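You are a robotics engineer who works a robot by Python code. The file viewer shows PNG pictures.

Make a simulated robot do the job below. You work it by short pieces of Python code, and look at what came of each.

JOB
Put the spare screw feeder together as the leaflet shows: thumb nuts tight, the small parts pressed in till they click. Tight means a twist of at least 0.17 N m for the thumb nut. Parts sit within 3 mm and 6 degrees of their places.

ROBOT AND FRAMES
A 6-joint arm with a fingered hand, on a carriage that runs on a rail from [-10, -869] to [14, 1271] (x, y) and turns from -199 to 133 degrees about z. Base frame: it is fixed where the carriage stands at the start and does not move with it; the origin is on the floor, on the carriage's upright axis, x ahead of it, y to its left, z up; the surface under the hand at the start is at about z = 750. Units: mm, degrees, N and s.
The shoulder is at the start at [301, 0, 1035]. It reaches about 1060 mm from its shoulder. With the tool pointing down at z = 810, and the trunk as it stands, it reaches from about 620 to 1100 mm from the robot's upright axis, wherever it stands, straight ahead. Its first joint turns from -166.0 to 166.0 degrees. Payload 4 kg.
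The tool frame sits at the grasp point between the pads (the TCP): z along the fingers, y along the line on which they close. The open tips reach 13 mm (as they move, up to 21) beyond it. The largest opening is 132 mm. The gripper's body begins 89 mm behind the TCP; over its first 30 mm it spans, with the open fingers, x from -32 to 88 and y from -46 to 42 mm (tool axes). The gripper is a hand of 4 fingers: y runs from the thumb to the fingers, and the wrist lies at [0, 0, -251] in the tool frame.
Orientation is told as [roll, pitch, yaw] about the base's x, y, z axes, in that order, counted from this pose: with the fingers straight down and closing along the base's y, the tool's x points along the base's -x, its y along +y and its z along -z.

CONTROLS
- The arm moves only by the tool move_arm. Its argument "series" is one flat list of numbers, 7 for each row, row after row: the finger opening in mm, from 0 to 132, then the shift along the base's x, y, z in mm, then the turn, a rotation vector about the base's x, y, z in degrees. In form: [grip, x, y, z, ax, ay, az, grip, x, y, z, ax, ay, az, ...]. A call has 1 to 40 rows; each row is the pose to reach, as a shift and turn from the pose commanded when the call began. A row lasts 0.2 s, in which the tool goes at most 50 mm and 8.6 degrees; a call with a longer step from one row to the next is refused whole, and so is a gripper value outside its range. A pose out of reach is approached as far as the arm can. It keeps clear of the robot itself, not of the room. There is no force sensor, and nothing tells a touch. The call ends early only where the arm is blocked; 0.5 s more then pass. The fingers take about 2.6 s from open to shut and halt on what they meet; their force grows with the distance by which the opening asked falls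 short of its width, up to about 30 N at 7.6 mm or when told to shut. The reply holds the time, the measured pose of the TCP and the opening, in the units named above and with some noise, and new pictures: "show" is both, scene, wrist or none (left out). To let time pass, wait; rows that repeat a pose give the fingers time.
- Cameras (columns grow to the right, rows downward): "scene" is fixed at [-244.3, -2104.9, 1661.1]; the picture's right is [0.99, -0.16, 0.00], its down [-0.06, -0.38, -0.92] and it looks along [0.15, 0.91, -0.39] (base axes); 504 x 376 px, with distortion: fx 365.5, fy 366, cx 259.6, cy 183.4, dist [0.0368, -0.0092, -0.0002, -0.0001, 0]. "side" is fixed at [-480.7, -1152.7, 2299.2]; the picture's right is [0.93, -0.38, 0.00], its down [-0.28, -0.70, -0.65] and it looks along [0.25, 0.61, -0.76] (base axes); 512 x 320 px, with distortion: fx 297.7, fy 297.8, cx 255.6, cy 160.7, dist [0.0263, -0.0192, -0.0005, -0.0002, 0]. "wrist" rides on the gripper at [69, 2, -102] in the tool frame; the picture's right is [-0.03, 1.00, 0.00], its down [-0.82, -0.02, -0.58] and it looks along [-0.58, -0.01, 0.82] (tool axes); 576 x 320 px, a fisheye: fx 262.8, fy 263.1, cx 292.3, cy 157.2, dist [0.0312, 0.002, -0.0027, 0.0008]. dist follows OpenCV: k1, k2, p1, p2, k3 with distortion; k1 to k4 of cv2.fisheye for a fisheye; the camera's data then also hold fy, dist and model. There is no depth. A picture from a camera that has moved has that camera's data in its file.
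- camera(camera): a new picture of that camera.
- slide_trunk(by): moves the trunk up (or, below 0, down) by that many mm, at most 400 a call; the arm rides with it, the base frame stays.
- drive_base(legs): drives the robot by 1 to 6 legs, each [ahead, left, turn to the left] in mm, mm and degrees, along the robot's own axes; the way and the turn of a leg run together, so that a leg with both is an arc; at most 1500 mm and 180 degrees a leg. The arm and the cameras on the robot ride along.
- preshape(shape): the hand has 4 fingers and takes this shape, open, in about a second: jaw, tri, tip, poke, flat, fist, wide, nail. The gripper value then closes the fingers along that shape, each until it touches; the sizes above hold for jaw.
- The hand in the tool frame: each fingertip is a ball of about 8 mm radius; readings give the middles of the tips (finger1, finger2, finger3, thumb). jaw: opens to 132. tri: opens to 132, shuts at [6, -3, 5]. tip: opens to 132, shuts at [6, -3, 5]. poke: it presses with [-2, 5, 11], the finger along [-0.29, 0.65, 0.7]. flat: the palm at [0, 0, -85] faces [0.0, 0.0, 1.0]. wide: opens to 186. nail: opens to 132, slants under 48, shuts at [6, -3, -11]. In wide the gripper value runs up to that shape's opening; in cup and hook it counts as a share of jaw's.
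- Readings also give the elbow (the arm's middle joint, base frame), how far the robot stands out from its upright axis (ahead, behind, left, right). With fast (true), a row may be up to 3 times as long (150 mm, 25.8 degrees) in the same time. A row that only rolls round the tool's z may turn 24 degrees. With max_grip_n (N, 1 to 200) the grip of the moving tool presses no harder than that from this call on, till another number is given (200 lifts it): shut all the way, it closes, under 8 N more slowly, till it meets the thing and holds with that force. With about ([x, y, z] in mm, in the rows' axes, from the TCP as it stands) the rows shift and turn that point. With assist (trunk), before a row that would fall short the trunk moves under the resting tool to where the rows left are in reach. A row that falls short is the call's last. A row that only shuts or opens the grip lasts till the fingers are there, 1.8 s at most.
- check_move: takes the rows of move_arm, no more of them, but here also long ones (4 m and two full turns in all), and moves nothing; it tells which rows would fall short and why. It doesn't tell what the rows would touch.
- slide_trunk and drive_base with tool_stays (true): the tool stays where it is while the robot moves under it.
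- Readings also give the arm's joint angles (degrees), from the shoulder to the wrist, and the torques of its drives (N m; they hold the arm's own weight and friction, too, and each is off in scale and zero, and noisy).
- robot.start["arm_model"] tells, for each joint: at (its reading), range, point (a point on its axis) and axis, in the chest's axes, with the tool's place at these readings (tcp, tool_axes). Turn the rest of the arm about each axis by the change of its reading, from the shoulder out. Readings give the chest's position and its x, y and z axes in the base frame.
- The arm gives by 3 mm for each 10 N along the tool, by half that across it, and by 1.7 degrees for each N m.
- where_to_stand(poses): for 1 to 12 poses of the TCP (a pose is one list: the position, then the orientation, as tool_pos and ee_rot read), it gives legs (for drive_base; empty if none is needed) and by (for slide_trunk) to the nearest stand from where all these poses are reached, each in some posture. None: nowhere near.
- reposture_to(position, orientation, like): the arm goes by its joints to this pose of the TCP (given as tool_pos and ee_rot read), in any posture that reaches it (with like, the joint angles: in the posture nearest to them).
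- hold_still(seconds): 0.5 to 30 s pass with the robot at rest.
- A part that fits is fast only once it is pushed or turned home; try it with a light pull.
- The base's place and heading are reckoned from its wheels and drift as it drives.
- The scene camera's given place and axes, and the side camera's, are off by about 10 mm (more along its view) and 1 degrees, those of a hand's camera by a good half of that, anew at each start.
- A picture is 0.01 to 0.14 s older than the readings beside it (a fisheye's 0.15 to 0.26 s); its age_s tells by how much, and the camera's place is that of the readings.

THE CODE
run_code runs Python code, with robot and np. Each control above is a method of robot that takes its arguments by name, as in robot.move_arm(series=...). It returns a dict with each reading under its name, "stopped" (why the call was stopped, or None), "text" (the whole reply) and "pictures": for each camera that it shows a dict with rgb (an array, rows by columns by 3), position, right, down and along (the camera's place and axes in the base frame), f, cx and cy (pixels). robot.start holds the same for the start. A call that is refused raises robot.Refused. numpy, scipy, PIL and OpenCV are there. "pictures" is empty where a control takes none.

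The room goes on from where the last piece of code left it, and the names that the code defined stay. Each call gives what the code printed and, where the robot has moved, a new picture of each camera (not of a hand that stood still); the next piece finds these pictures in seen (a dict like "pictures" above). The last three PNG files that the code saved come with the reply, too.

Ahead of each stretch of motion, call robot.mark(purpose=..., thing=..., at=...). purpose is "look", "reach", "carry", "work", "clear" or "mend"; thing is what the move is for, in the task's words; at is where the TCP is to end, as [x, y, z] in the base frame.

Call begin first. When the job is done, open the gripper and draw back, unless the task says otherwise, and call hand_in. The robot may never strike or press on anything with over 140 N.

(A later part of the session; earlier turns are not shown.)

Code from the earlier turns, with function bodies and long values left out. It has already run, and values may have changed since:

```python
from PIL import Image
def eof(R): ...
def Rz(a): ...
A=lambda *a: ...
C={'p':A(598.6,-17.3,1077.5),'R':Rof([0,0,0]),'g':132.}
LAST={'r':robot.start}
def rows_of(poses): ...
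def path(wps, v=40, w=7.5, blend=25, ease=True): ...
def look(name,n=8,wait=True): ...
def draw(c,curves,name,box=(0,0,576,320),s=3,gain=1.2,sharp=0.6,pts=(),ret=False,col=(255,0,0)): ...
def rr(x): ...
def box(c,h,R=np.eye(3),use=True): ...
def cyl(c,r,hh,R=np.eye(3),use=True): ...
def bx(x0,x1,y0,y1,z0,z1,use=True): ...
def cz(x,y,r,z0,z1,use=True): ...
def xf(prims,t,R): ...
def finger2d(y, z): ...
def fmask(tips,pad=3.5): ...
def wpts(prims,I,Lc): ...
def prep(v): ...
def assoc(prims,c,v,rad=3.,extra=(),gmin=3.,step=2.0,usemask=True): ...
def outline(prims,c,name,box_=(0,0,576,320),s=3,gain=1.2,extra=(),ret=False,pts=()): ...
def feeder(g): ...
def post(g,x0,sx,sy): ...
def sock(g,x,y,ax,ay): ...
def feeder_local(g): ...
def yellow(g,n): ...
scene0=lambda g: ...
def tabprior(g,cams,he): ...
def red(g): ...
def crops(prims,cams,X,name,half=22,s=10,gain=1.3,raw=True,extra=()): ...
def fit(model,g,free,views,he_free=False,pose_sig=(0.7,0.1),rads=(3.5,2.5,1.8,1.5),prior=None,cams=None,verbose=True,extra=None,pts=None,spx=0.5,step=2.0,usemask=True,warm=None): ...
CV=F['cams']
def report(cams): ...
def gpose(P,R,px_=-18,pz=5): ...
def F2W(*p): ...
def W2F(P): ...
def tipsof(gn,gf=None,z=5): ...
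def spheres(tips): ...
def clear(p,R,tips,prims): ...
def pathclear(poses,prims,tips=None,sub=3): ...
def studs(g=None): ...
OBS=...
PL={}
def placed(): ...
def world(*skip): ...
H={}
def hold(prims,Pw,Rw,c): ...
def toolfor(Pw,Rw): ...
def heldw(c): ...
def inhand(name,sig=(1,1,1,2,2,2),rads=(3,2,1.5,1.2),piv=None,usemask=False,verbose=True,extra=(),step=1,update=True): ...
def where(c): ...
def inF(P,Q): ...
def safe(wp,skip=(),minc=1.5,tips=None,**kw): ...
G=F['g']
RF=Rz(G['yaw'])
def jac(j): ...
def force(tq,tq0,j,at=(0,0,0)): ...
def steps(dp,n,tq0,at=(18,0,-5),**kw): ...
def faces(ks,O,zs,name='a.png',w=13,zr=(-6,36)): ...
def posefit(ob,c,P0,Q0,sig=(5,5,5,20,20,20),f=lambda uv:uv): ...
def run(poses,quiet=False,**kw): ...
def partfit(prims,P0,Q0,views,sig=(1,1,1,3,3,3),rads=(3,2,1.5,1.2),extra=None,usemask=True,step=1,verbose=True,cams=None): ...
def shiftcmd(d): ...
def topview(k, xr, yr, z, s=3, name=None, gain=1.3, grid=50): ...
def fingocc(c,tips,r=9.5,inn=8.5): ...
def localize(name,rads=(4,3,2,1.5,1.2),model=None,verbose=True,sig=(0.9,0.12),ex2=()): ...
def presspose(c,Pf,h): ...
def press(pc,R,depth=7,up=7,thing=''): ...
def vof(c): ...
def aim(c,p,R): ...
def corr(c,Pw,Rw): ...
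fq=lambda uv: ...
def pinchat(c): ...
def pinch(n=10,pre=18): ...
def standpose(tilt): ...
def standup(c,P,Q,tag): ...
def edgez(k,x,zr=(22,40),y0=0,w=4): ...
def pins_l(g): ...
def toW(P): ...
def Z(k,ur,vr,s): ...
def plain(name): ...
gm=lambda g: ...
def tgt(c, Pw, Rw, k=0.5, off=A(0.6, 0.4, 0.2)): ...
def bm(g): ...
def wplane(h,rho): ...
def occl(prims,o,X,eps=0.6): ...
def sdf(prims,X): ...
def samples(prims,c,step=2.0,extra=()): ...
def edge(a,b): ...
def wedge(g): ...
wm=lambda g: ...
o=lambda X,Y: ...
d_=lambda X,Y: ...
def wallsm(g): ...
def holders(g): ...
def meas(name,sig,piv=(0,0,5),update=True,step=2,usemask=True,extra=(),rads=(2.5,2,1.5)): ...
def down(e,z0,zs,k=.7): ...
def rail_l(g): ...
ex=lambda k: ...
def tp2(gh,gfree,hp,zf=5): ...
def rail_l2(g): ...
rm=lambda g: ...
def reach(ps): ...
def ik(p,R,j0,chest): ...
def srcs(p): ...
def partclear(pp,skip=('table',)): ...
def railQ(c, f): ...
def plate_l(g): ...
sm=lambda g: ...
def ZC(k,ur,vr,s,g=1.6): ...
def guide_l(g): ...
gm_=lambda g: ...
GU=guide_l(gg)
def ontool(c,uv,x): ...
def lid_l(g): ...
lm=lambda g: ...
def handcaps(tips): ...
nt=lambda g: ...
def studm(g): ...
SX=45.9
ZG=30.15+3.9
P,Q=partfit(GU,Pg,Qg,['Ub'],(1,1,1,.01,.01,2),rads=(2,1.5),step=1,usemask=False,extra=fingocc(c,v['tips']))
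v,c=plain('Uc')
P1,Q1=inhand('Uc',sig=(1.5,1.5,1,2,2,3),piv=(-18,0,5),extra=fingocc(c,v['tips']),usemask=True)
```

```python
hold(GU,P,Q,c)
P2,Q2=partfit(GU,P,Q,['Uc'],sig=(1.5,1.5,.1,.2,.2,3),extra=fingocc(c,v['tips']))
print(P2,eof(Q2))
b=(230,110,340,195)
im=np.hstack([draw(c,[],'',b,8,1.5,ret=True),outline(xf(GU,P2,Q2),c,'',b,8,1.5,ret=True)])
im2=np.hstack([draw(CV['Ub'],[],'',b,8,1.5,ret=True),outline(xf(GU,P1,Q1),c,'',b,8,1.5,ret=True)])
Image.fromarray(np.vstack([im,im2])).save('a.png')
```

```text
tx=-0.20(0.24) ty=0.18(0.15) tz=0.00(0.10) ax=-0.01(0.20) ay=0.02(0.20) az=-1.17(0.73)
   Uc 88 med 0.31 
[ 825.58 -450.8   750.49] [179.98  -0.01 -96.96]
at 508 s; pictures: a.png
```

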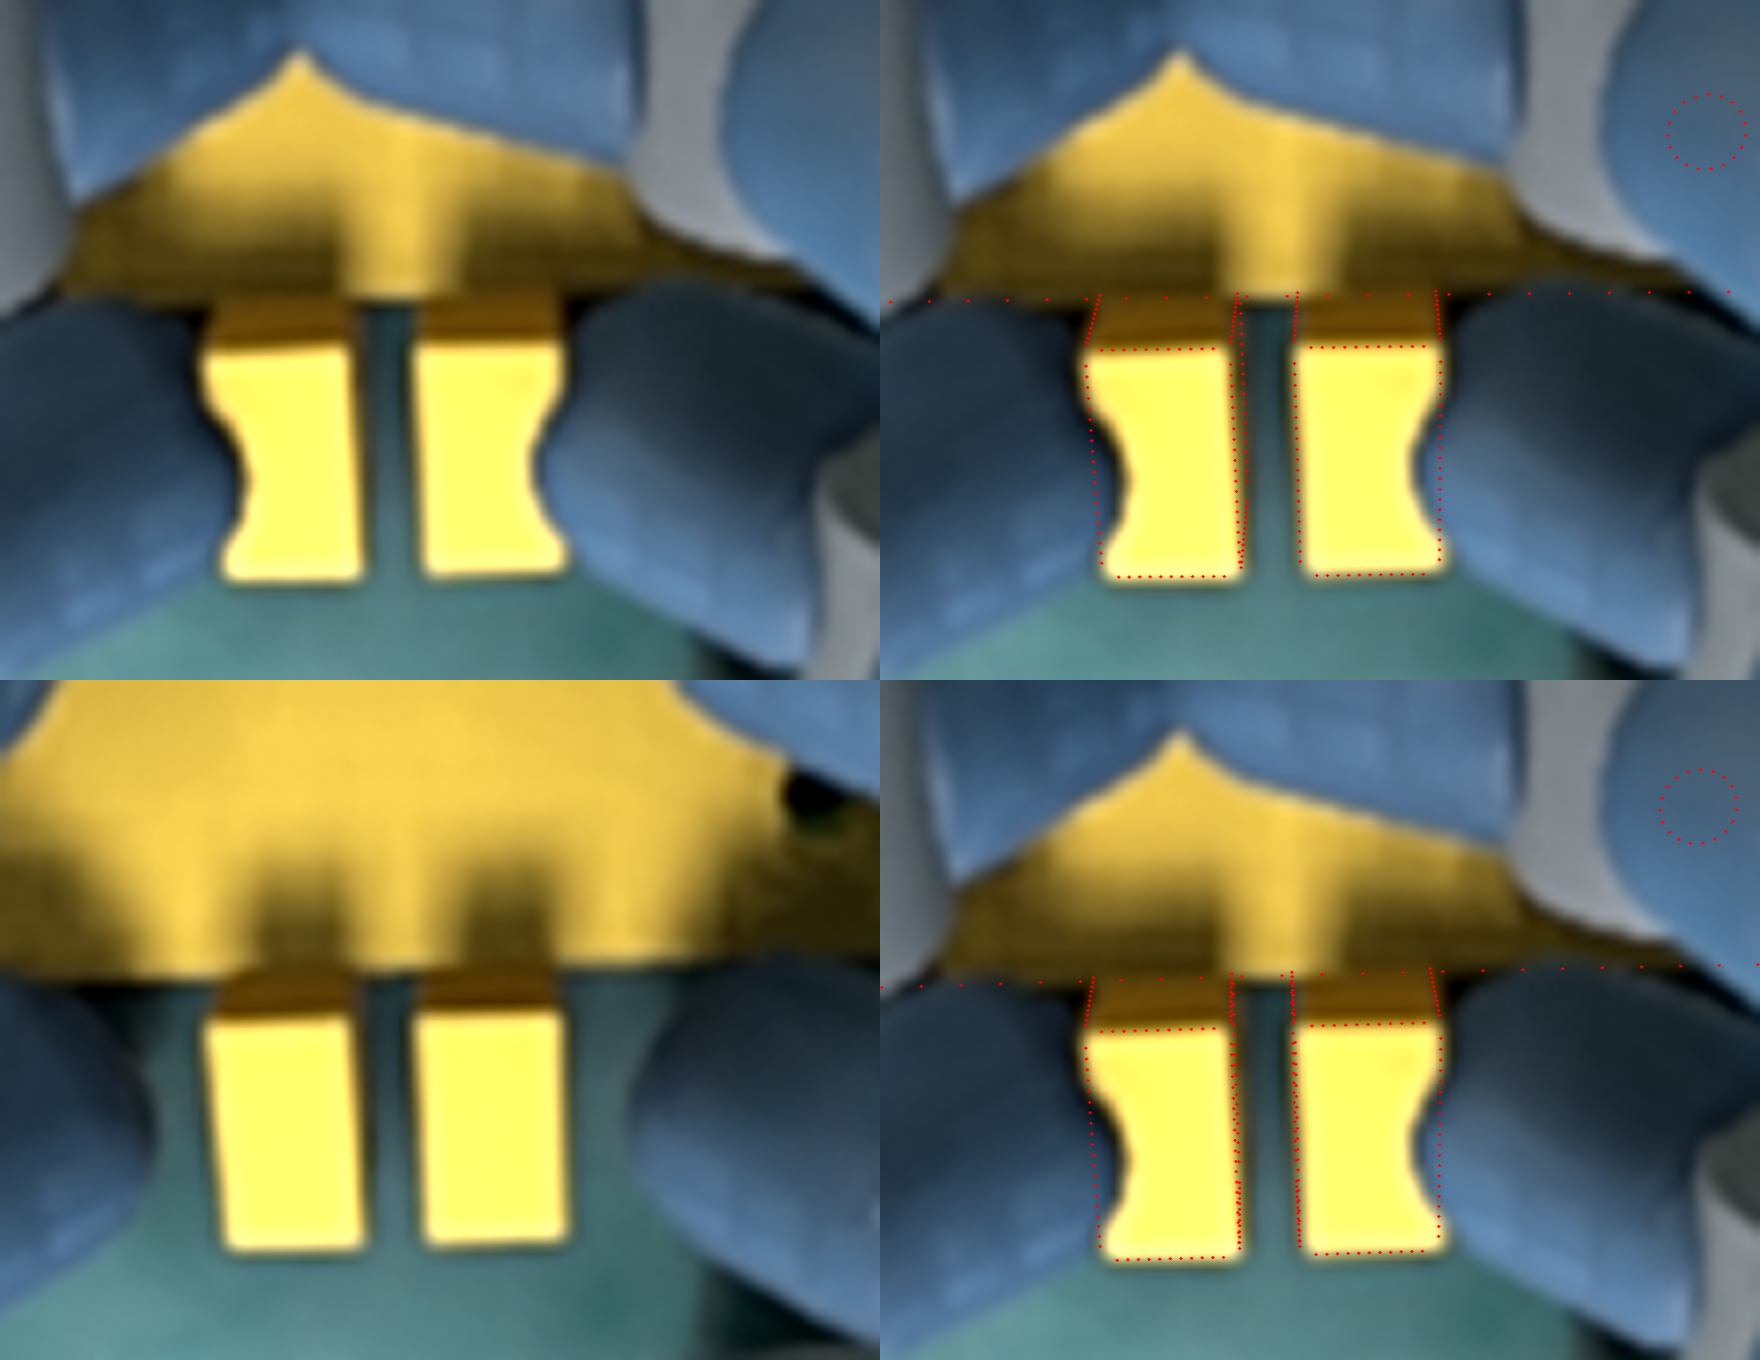

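```python
hold(GU,(P+P2)/2+A(0,0,.3),Q,c)
TG=[[18,5,0],[-18,16,3.6],[-18,-16,3.8],[18,-7.5,2]]
pw,Rw=toolfor(F2W(SX,0,56),RF); print(pw,eof(Rw))
OFF=A(0,1,-.7)
p0=C['p']; R0=C['R']
wp=[(p0+A(0,0,14),None,None),(p0+A(-15,0,75),Rz(-12)@R0,None),(A(715,-395,935),Rz(20)@Rw,None),(pw+A(-4,0,58)-OFF,Rw,None),(pw-OFF,Rw,None)]
ps=path(wp,v=35); print(pathclear(ps,world('table'),TG),partclear(ps))
print(robot.check_move(series=rows_of(ps))['text'])
```

```text
[ 688.19 -296.06  882.16] [  0.32   9.88 179.1 ]
(np.float64(5.4), 'row', 0, 'of', 16, 'prim', array([ 853., -538.,  771.]), 'hand', array([-18.,  39., -27.])) [15, 18, 33, 50, 59, 45, 31, 20, 13, 16, 23, 25, 26, 21, 11, 5]
every row is in reach
fingertips at the last pose, as now bent (base frame): [[706.0, -299.0, 885.0], [671.0, -311.0, 875.0], [672.0, -279.0, 875.0], [707.0, -288.0, 883.0]]
at 508 s; pictures: scene, wrist, side
```

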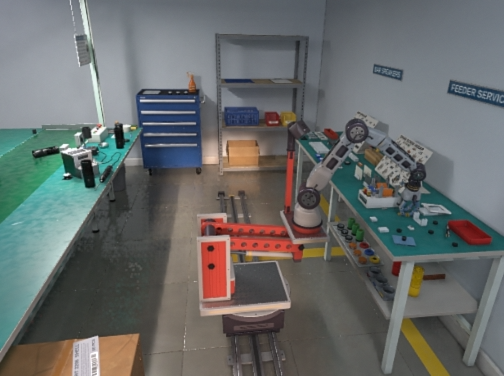

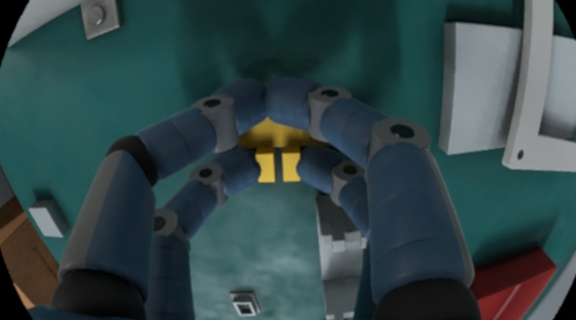

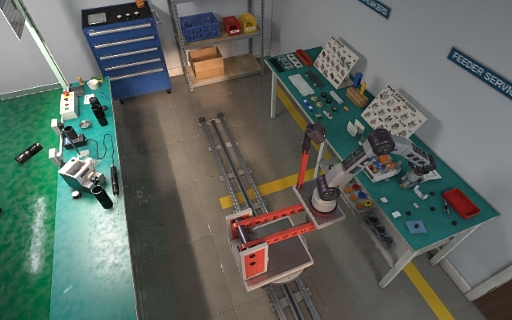

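```python
robot.mark(purpose='carry',thing='yellow guide plate',at=list(toolfor(F2W(SX,0,ZG),RF)[0]))
wp[-1]=(pw-OFF+A(0,0,6),Rw,None)
r=safe(wp,skip=('table',),tips=TG,v=35)
v=look('Ud'); TQ=v['tq']; c=localize('Ud')
P1,Q1=inhand('Ud',sig=(.7,.7,.7,.5,5,.5),piv=(-18,0,4),extra=fingocc(c,v['tips']),usemask=True,update=False)
print(inF(P1,Q1), inF(*where(c)))
outline(xf(GU,P1,Q1)+feeder(G)+PL['studs']+PL['shim'],c,'a.png',s=3)
```

```text
clear (np.float64(5.4), 'row', 0, 'of', 16, 'prim', array([ 853., -538.,  771.]), 'hand', array([-18.,  39., -27.]))
 part clear by row [15, 18, 33, 50, 60, 46, 32, 20, 15, 15, 26, 26, 26, 22, 12, 11]
t 511.7 pos [689.3, -294.4, 888.8] rot [0.7, 9.6, 178.9] grip 16.4 stop None | cmd [ 688.2 -297.1  888.9] [  9.8   8.6 -83.7]
Ud tool-cmd [ 0.85  1.86 -0.02] [  1.72  -1.96 -24.11] tool-mean [-0.1  -0.34  0.07] [-0.  0. -0.]
tx=0.33(0.42) ty=-0.31(0.09) tz=0.14(0.54) ax=0.05(0.47) ay=-2.42(1.79) az=0.04(0.42)
   Ud 90 med 0.2 
(array([47.  ,  0.77, 61.85]), array([  2.15,   0.91, -24.1 ])) (array([46.88,  0.46, 62.72]), array([  2.09,  -1.52, -24.15]))
at 512 s; pictures: scene, wrist, side, a.png
```

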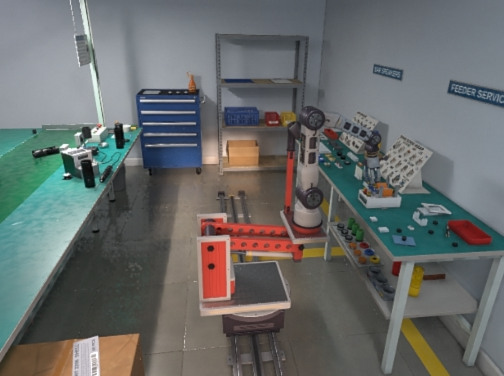

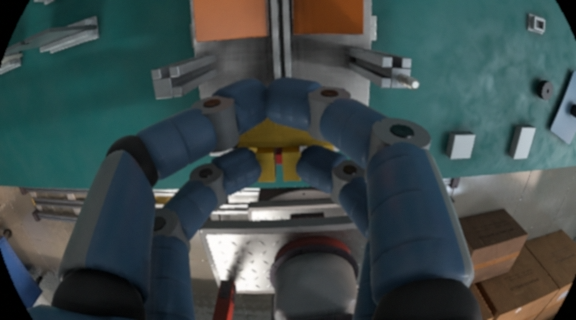

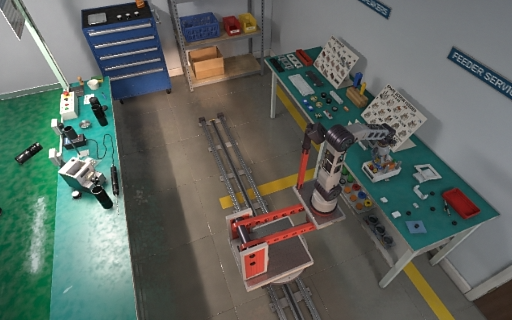

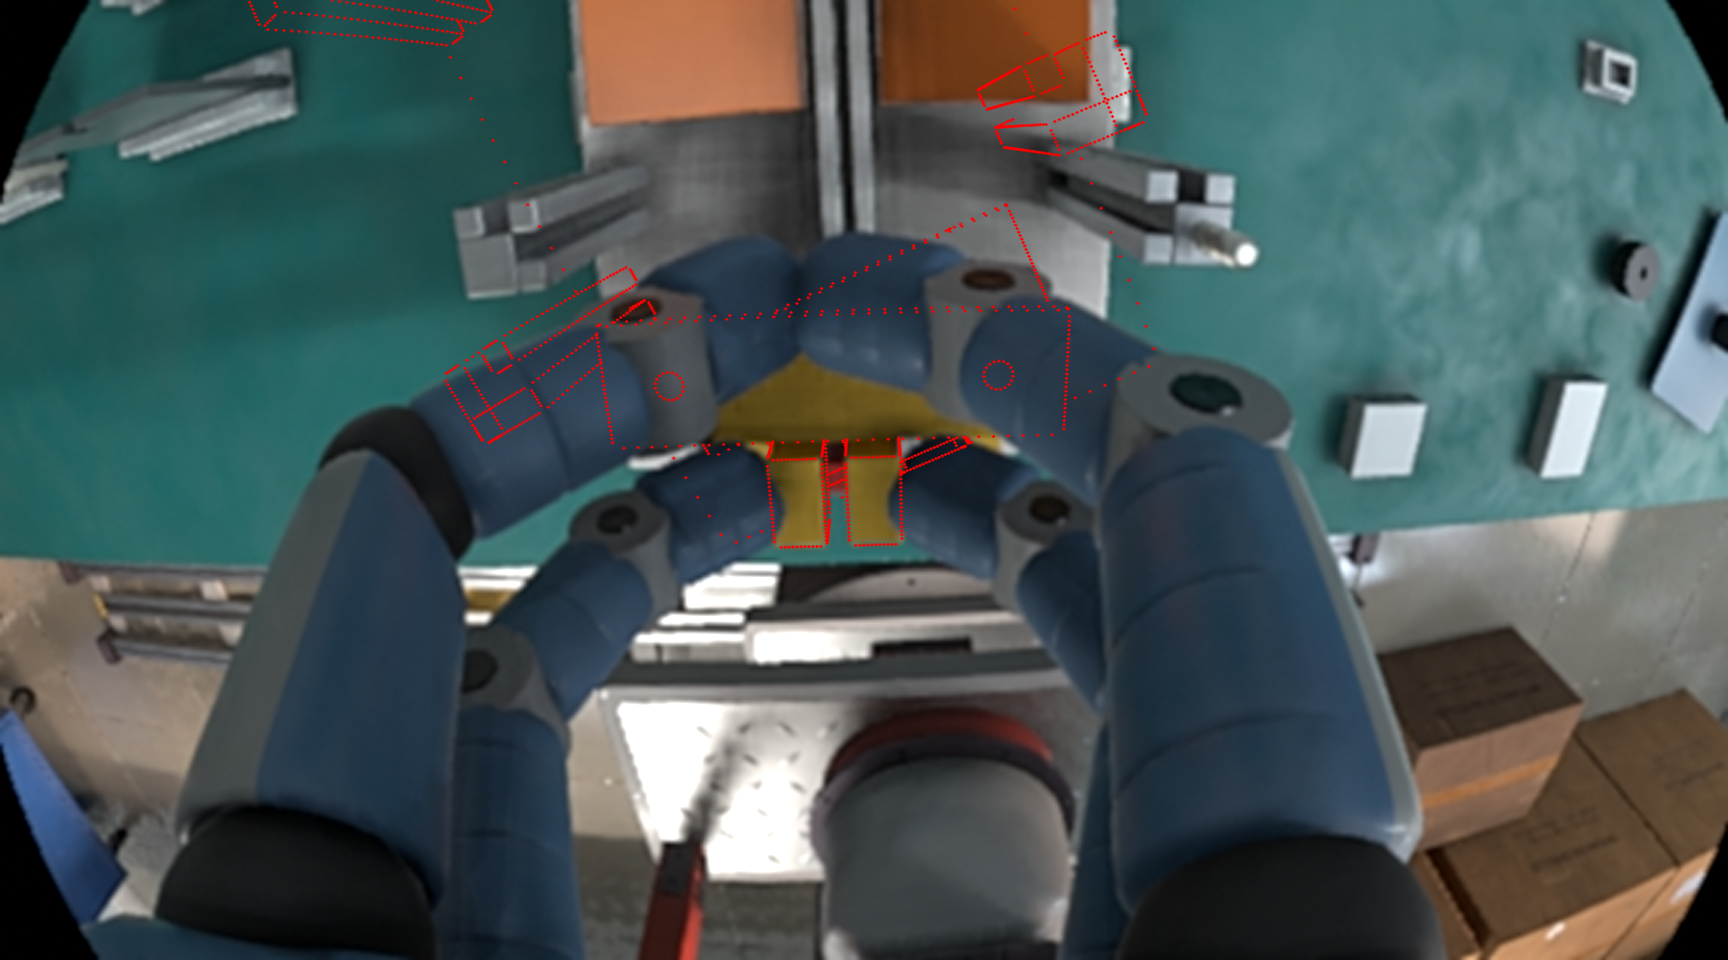

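```python
R0=np.diag([-1.,1,-1]); print(eof(C['R']))
v=look('Ud',wait=False); TQ=v['tq']; c=localize('Ud')
P1,Q1=inhand('Ud',sig=(.7,.7,.7,.5,5,.5),piv=(-18,0,4),extra=fingocc(c,v['tips']),usemask=True,update=False)
print(inF(P1,Q1), inF(*where(c)))
outline(xf(GU,P1,Q1)+feeder(G)+PL['studs']+PL['shim']+studs(),c,'a.png',s=3)
```

```text
[  0.32   9.88 179.1 ]
Ud tool-cmd [-0.24  3.49 -0.4 ] [-0.25  0.28 -0.35] tool-mean [-1.19  1.29 -0.31] [-0.03  0.09 -0.11]
tx=0.33(0.42) ty=-0.30(0.09) tz=0.15(0.54) ax=0.03(0.47) ay=-2.37(1.79) az=0.01(0.42)
   Ud 84 med 0.18 
(array([45.5 ,  2.7 , 61.42]), array([-0.22,  2.65, -0.37])) (array([45.54,  2.4 , 62.3 ]), array([-0.26,  0.28, -0.35]))
at 512 s; pictures: a.png
```

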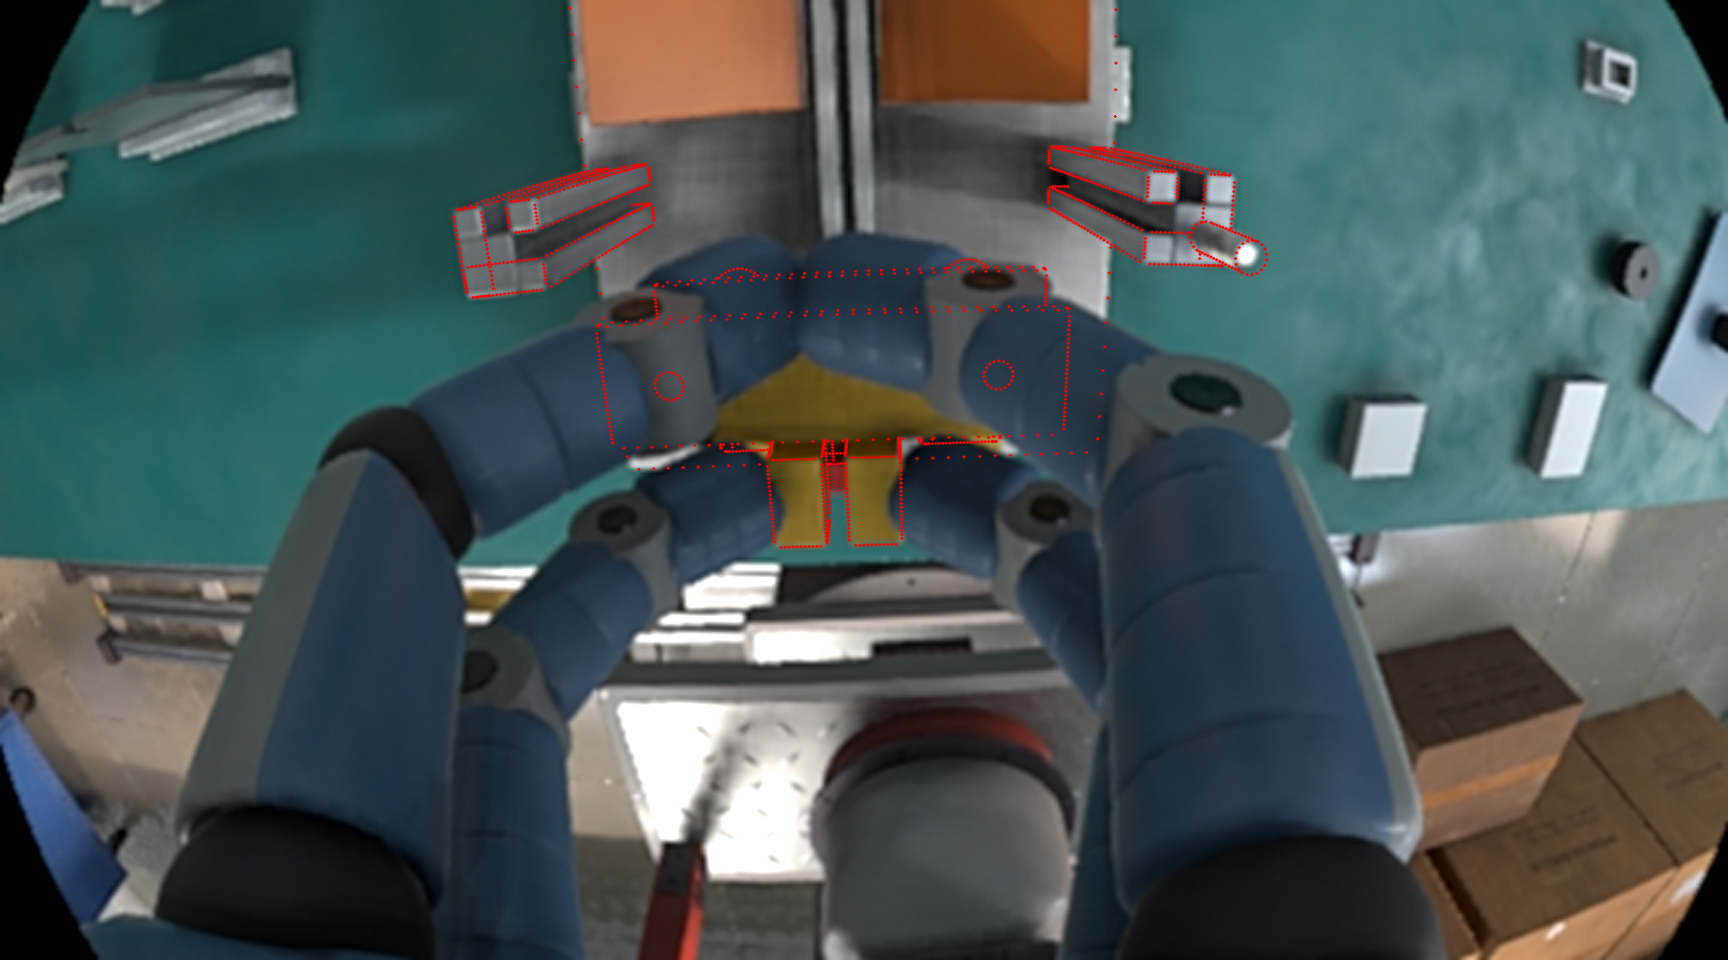

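```python
H['t']=H['t']+A(0,-.2,0)
p,R=corr(c,F2W(SX,0,54),RF); print(p-C['p'])
r=run([(p+A(0,0,4),R,12),(p,R,12)],quiet=True)
v,c,f=meas('Ue',(.7,.7,.7,.5,5,.5),piv=(-18,0,4),update=False,step=1,extra=fingocc(c,v['tips']))
print(inF(*where(c)))
outline(heldw(c)+feeder(G)+PL['studs']+PL['shim']+studs(),c,'a.png',s=3)
```

```text
[ 0.24 -2.69 -8.3 ]
Ue tool-cmd [ 0.57  2.51 -0.56] [-0.11  0.04 -0.65] tool-mean [-0.48  0.8  -0.59] [-0.03  0.06 -0.2 ]
tx=0.29(0.41) ty=-0.15(0.08) tz=0.12(0.54) ax=0.18(0.44) ay=-3.08(1.77) az=0.26(0.40)
   Ue 96 med 0.25 
  part in F (array([46.59, -0.82, 52.76]), array([ 0.38,  2.84, -0.53])) force [-0.03 -0.11  0.29]
(array([46.79, -0.94, 53.85]), array([ 0.15, -0.24, -0.3 ]))
at 514 s; pictures: scene, wrist, side, a.png
```

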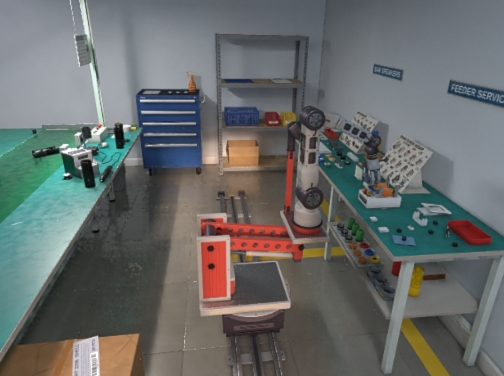

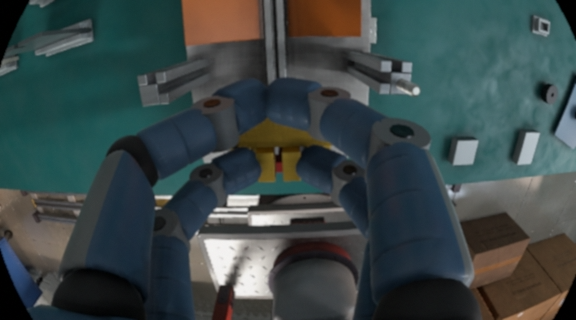

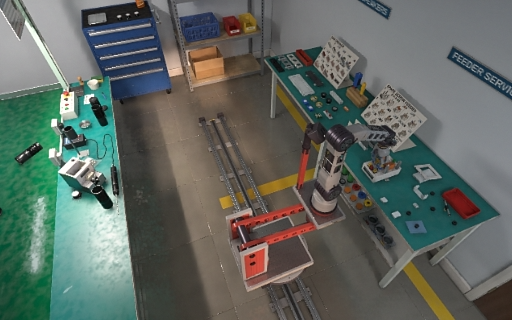

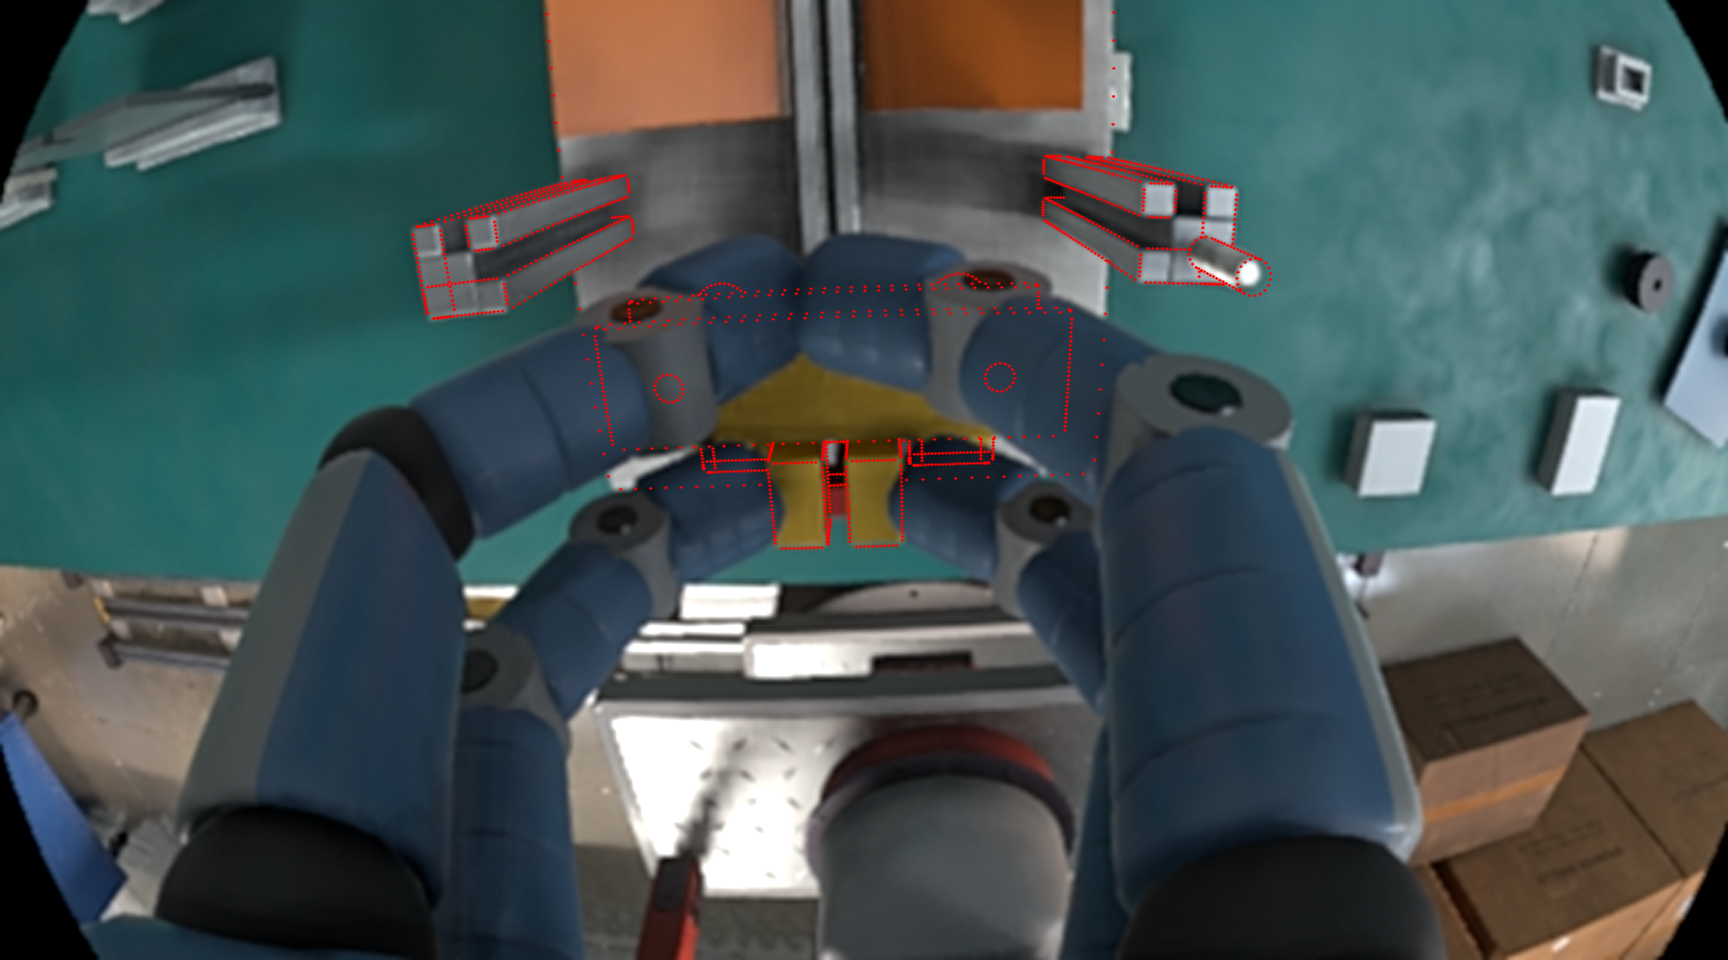

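```python
p=C['p']+RF@A(-.65,.65,0); R=Rz(.25)@C['R']
r=run([(p+A(0,0,-.5),R,12),(p+A(0,0,-3),R,12),(p+A(0,0,-6.5),R,12)],quiet=True)
v,c,f=meas('Uf',(.7,.7,.7,.5,8,.5),piv=(-18,0,4),update=False,step=1,extra=fingocc(c,v['tips']))
print(inF(*where(c)))
b=(200,90,370,200)
Image.fromarray(np.vstack([draw(CV['Ue'],[],'',b,7,1.6,ret=True),draw(c,[],'',b,7,1.6,ret=True)])).save('a.png')
```

```text
Uf tool-cmd [ 0.12  2.96 -1.26] [-0.12 -0.01 -0.41] tool-mean [-0.27  1.22 -0.39] [-0.03  0.06 -0.16]
tx=0.28(0.41) ty=-0.14(0.09) tz=0.17(0.53) ax=0.15(0.44) ay=-2.92(1.79) az=0.24(0.41)
   Uf 99 med 0.28 
  part in F (array([45.53,  0.26, 45.57]), array([ 0.32,  2.63, -0.02])) force [ 0.12 -0.03  0.15]
(array([45.7 ,  0.17, 46.65]), array([ 0.13, -0.29,  0.19]))
at 515 s; pictures: scene, wrist, side, a.png
```

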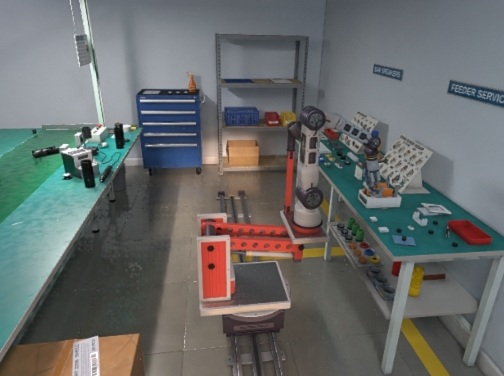

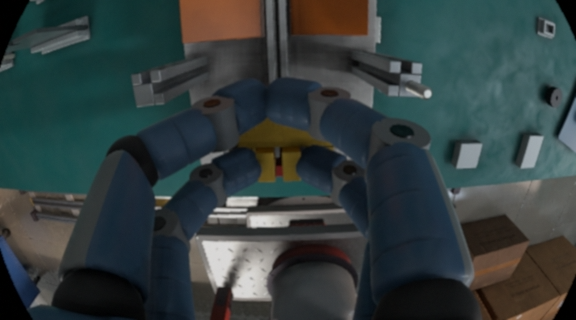

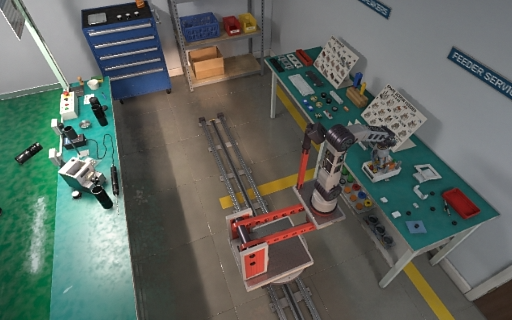

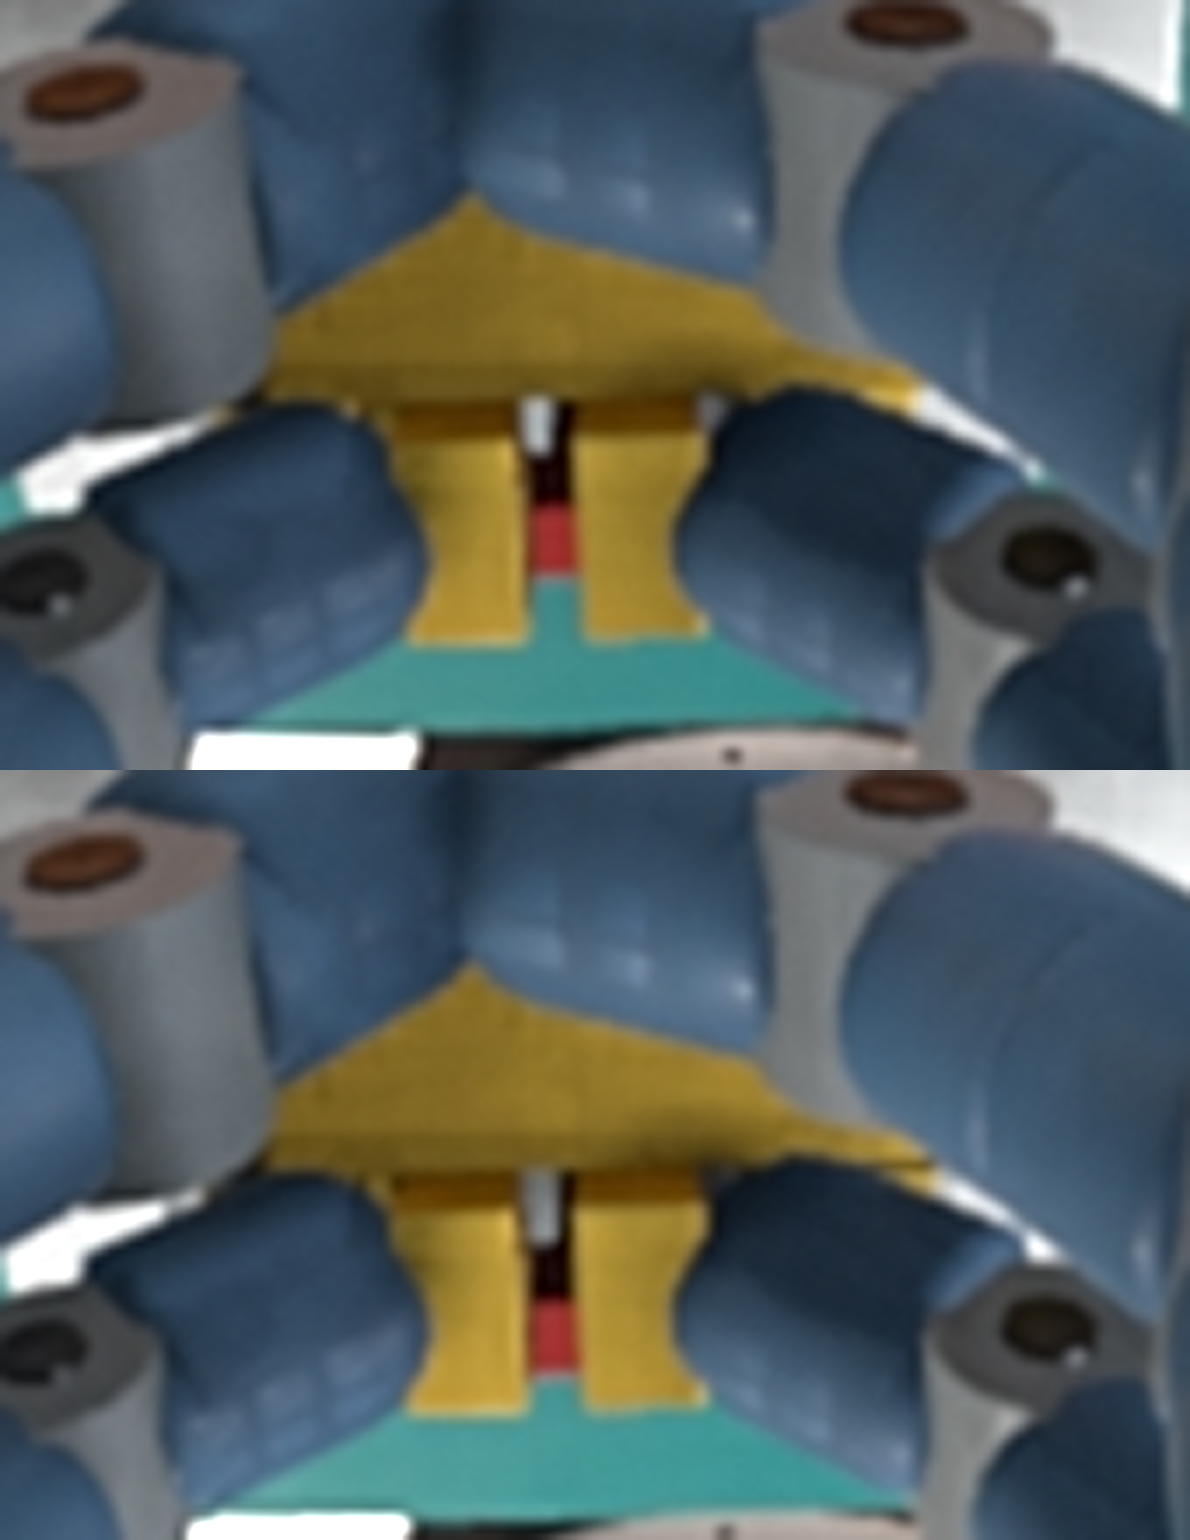

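```python
p=C['p']+RF@A(.1,-.15,0); R=C['R']
pe=c['tp']+A(0,0,-11.8)
for tp_ in (TG,tipsof(20),tipsof(26),tipsof(28)): print(clear(pe,c['tR'],tp_,world('table'))[0::2])
r=run([(p+A(0,0,-3),R,12),(p+A(0,0,-8),R,12),(p+A(0,0,-11.6),R,12)],quiet=True)
v,c,f=meas('Ug',(.7,.7,.7,.5,8,.5),piv=(-18,0,4),update=False,step=1,extra=fingocc(c,v['tips']))
print(inF(*where(c)))
outline(heldw(c)+feeder(G)+PL['studs']+studs(),c,'a.png',s=3)
```

```text
(np.float64(5.030184770311701), array([-18. , -16. ,   3.8]))
(np.float64(3.1870350178427582), array([ 18.  , -37.52, -19.56]))
(np.float64(1.388948501389967), array([ 18.  , -38.91, -16.32]))
(np.float64(0.8216515271785543), array([ 18.  , -39.72, -16.47]))
Ug tool-cmd [ 0.05  2.3  -0.43] [-0.11  0.05 -0.42] tool-mean [-0.7   0.69 -0.48] [-0.04  0.08 -0.15]
tx=0.29(0.41) ty=-0.21(0.09) tz=0.17(0.53) ax=0.18(0.46) ay=-2.67(1.75) az=0.14(0.41)
   Ug 98 med 0.28 
  part in F (array([45.6 , -0.44, 34.88]), array([0.35, 2.44, 0.06])) force [ 0.11 -0.01  0.36]
(array([45.72, -0.64, 35.87]), array([ 0.14, -0.23,  0.17]))
at 516 s; pictures: scene, wrist, side, a.png
```

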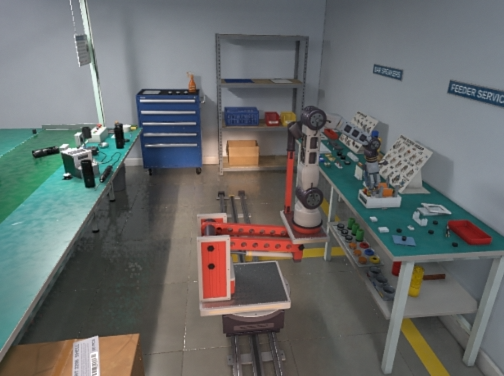

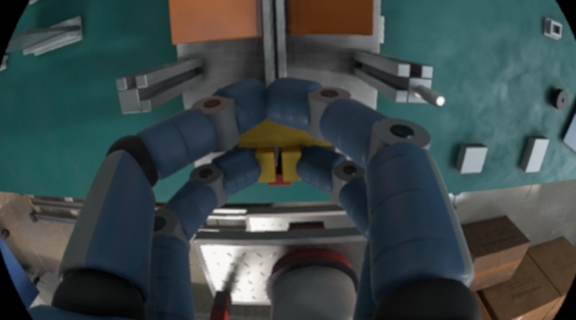

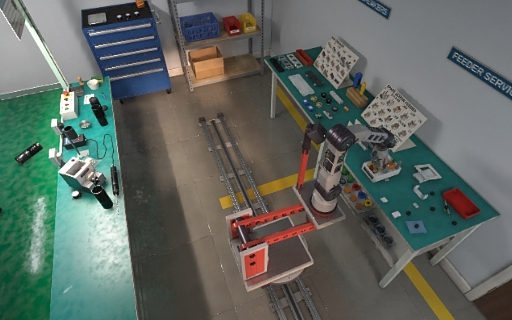

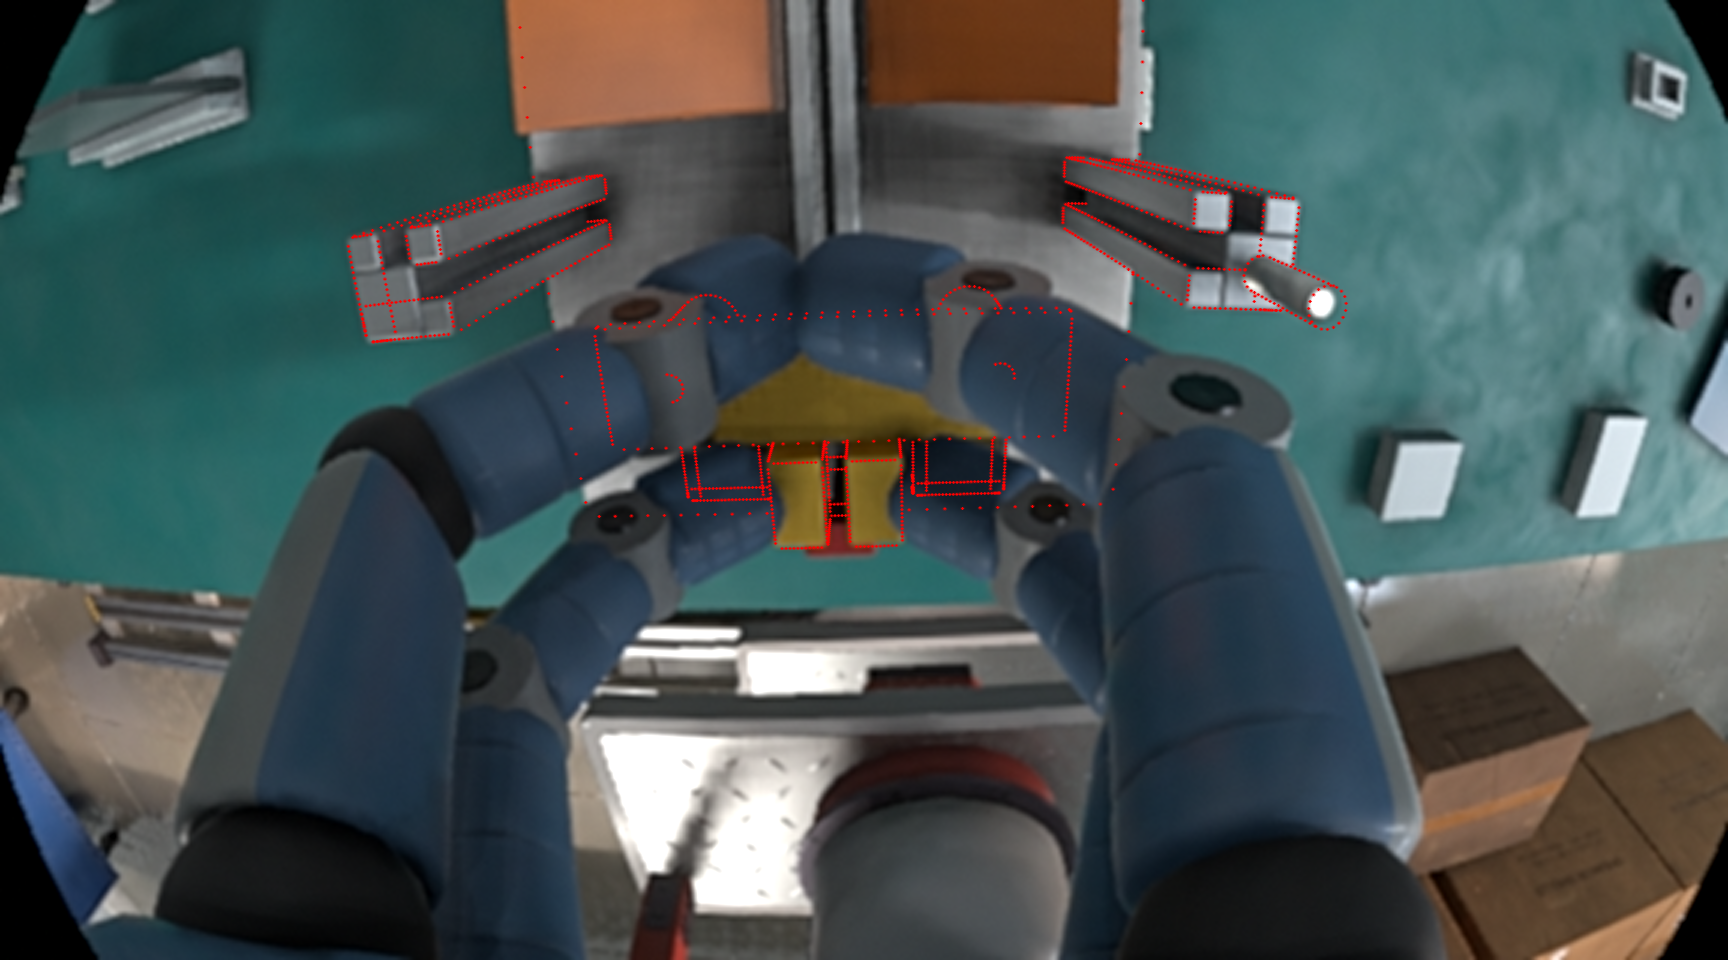

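```python
p=C['p']+RF@A(0,.4,-1.3); R=C['R']
r=run([(p,R,12)],quiet=True)
robot.mark(purpose='clear',thing='yellow guide plate',at=list(p+A(-6,0,50)))
r=run([(p,R,20),(p,R,25)],quiet=True)
H.clear()
r=run(path([(p+A(-1,0,16),None,25),(p+A(-4,0,34),None,27),(p+A(-8,-4,55),Rz(8)@R,40)],v=25))
v=look('Uh'); PL['guide']=xf(GU,F2W(SX,0,ZG),RF); c=localize('Uh')
P1,Q1=partfit(GU,F2W(SX,0,ZG),RF,['Uh'],sig=(1,1,1,2,3,2),extra=PL['studs']); print(inF(P1,Q1))
b=(190,90,390,230)
Image.fromarray(np.vstack([draw(c,[],'',b,6,1.4,ret=True),outline(PL['guide']+PL['studs'],c,'',b,6,1.4,ret=True)])).save('a.png')
```

```text
t 519.4 pos [680.2, -300.5, 915.1] rot [0.0, 10.4, -172.8] grip 38.9 stop None | cmd [ 679.9 -302.8  916.2] [   0.1   10.2 -172.3]
Uh tool-cmd [-0.48  1.75 -1.34] [-0.01 -0.13 -0.55] tool-mean [-0.6   0.57 -0.51] [-0.02  0.05 -0.13]
tx=0.29(0.17) ty=-0.45(0.15) tz=0.52(0.61) ax=0.19(0.98) ay=1.66(1.33) az=0.00(0.31)
   Uh 222 med 0.28 
(array([46.19, -0.44, 34.57]), array([0.17, 1.67, 0.01]))
at 520 s; pictures: scene, wrist, side, a.png
```

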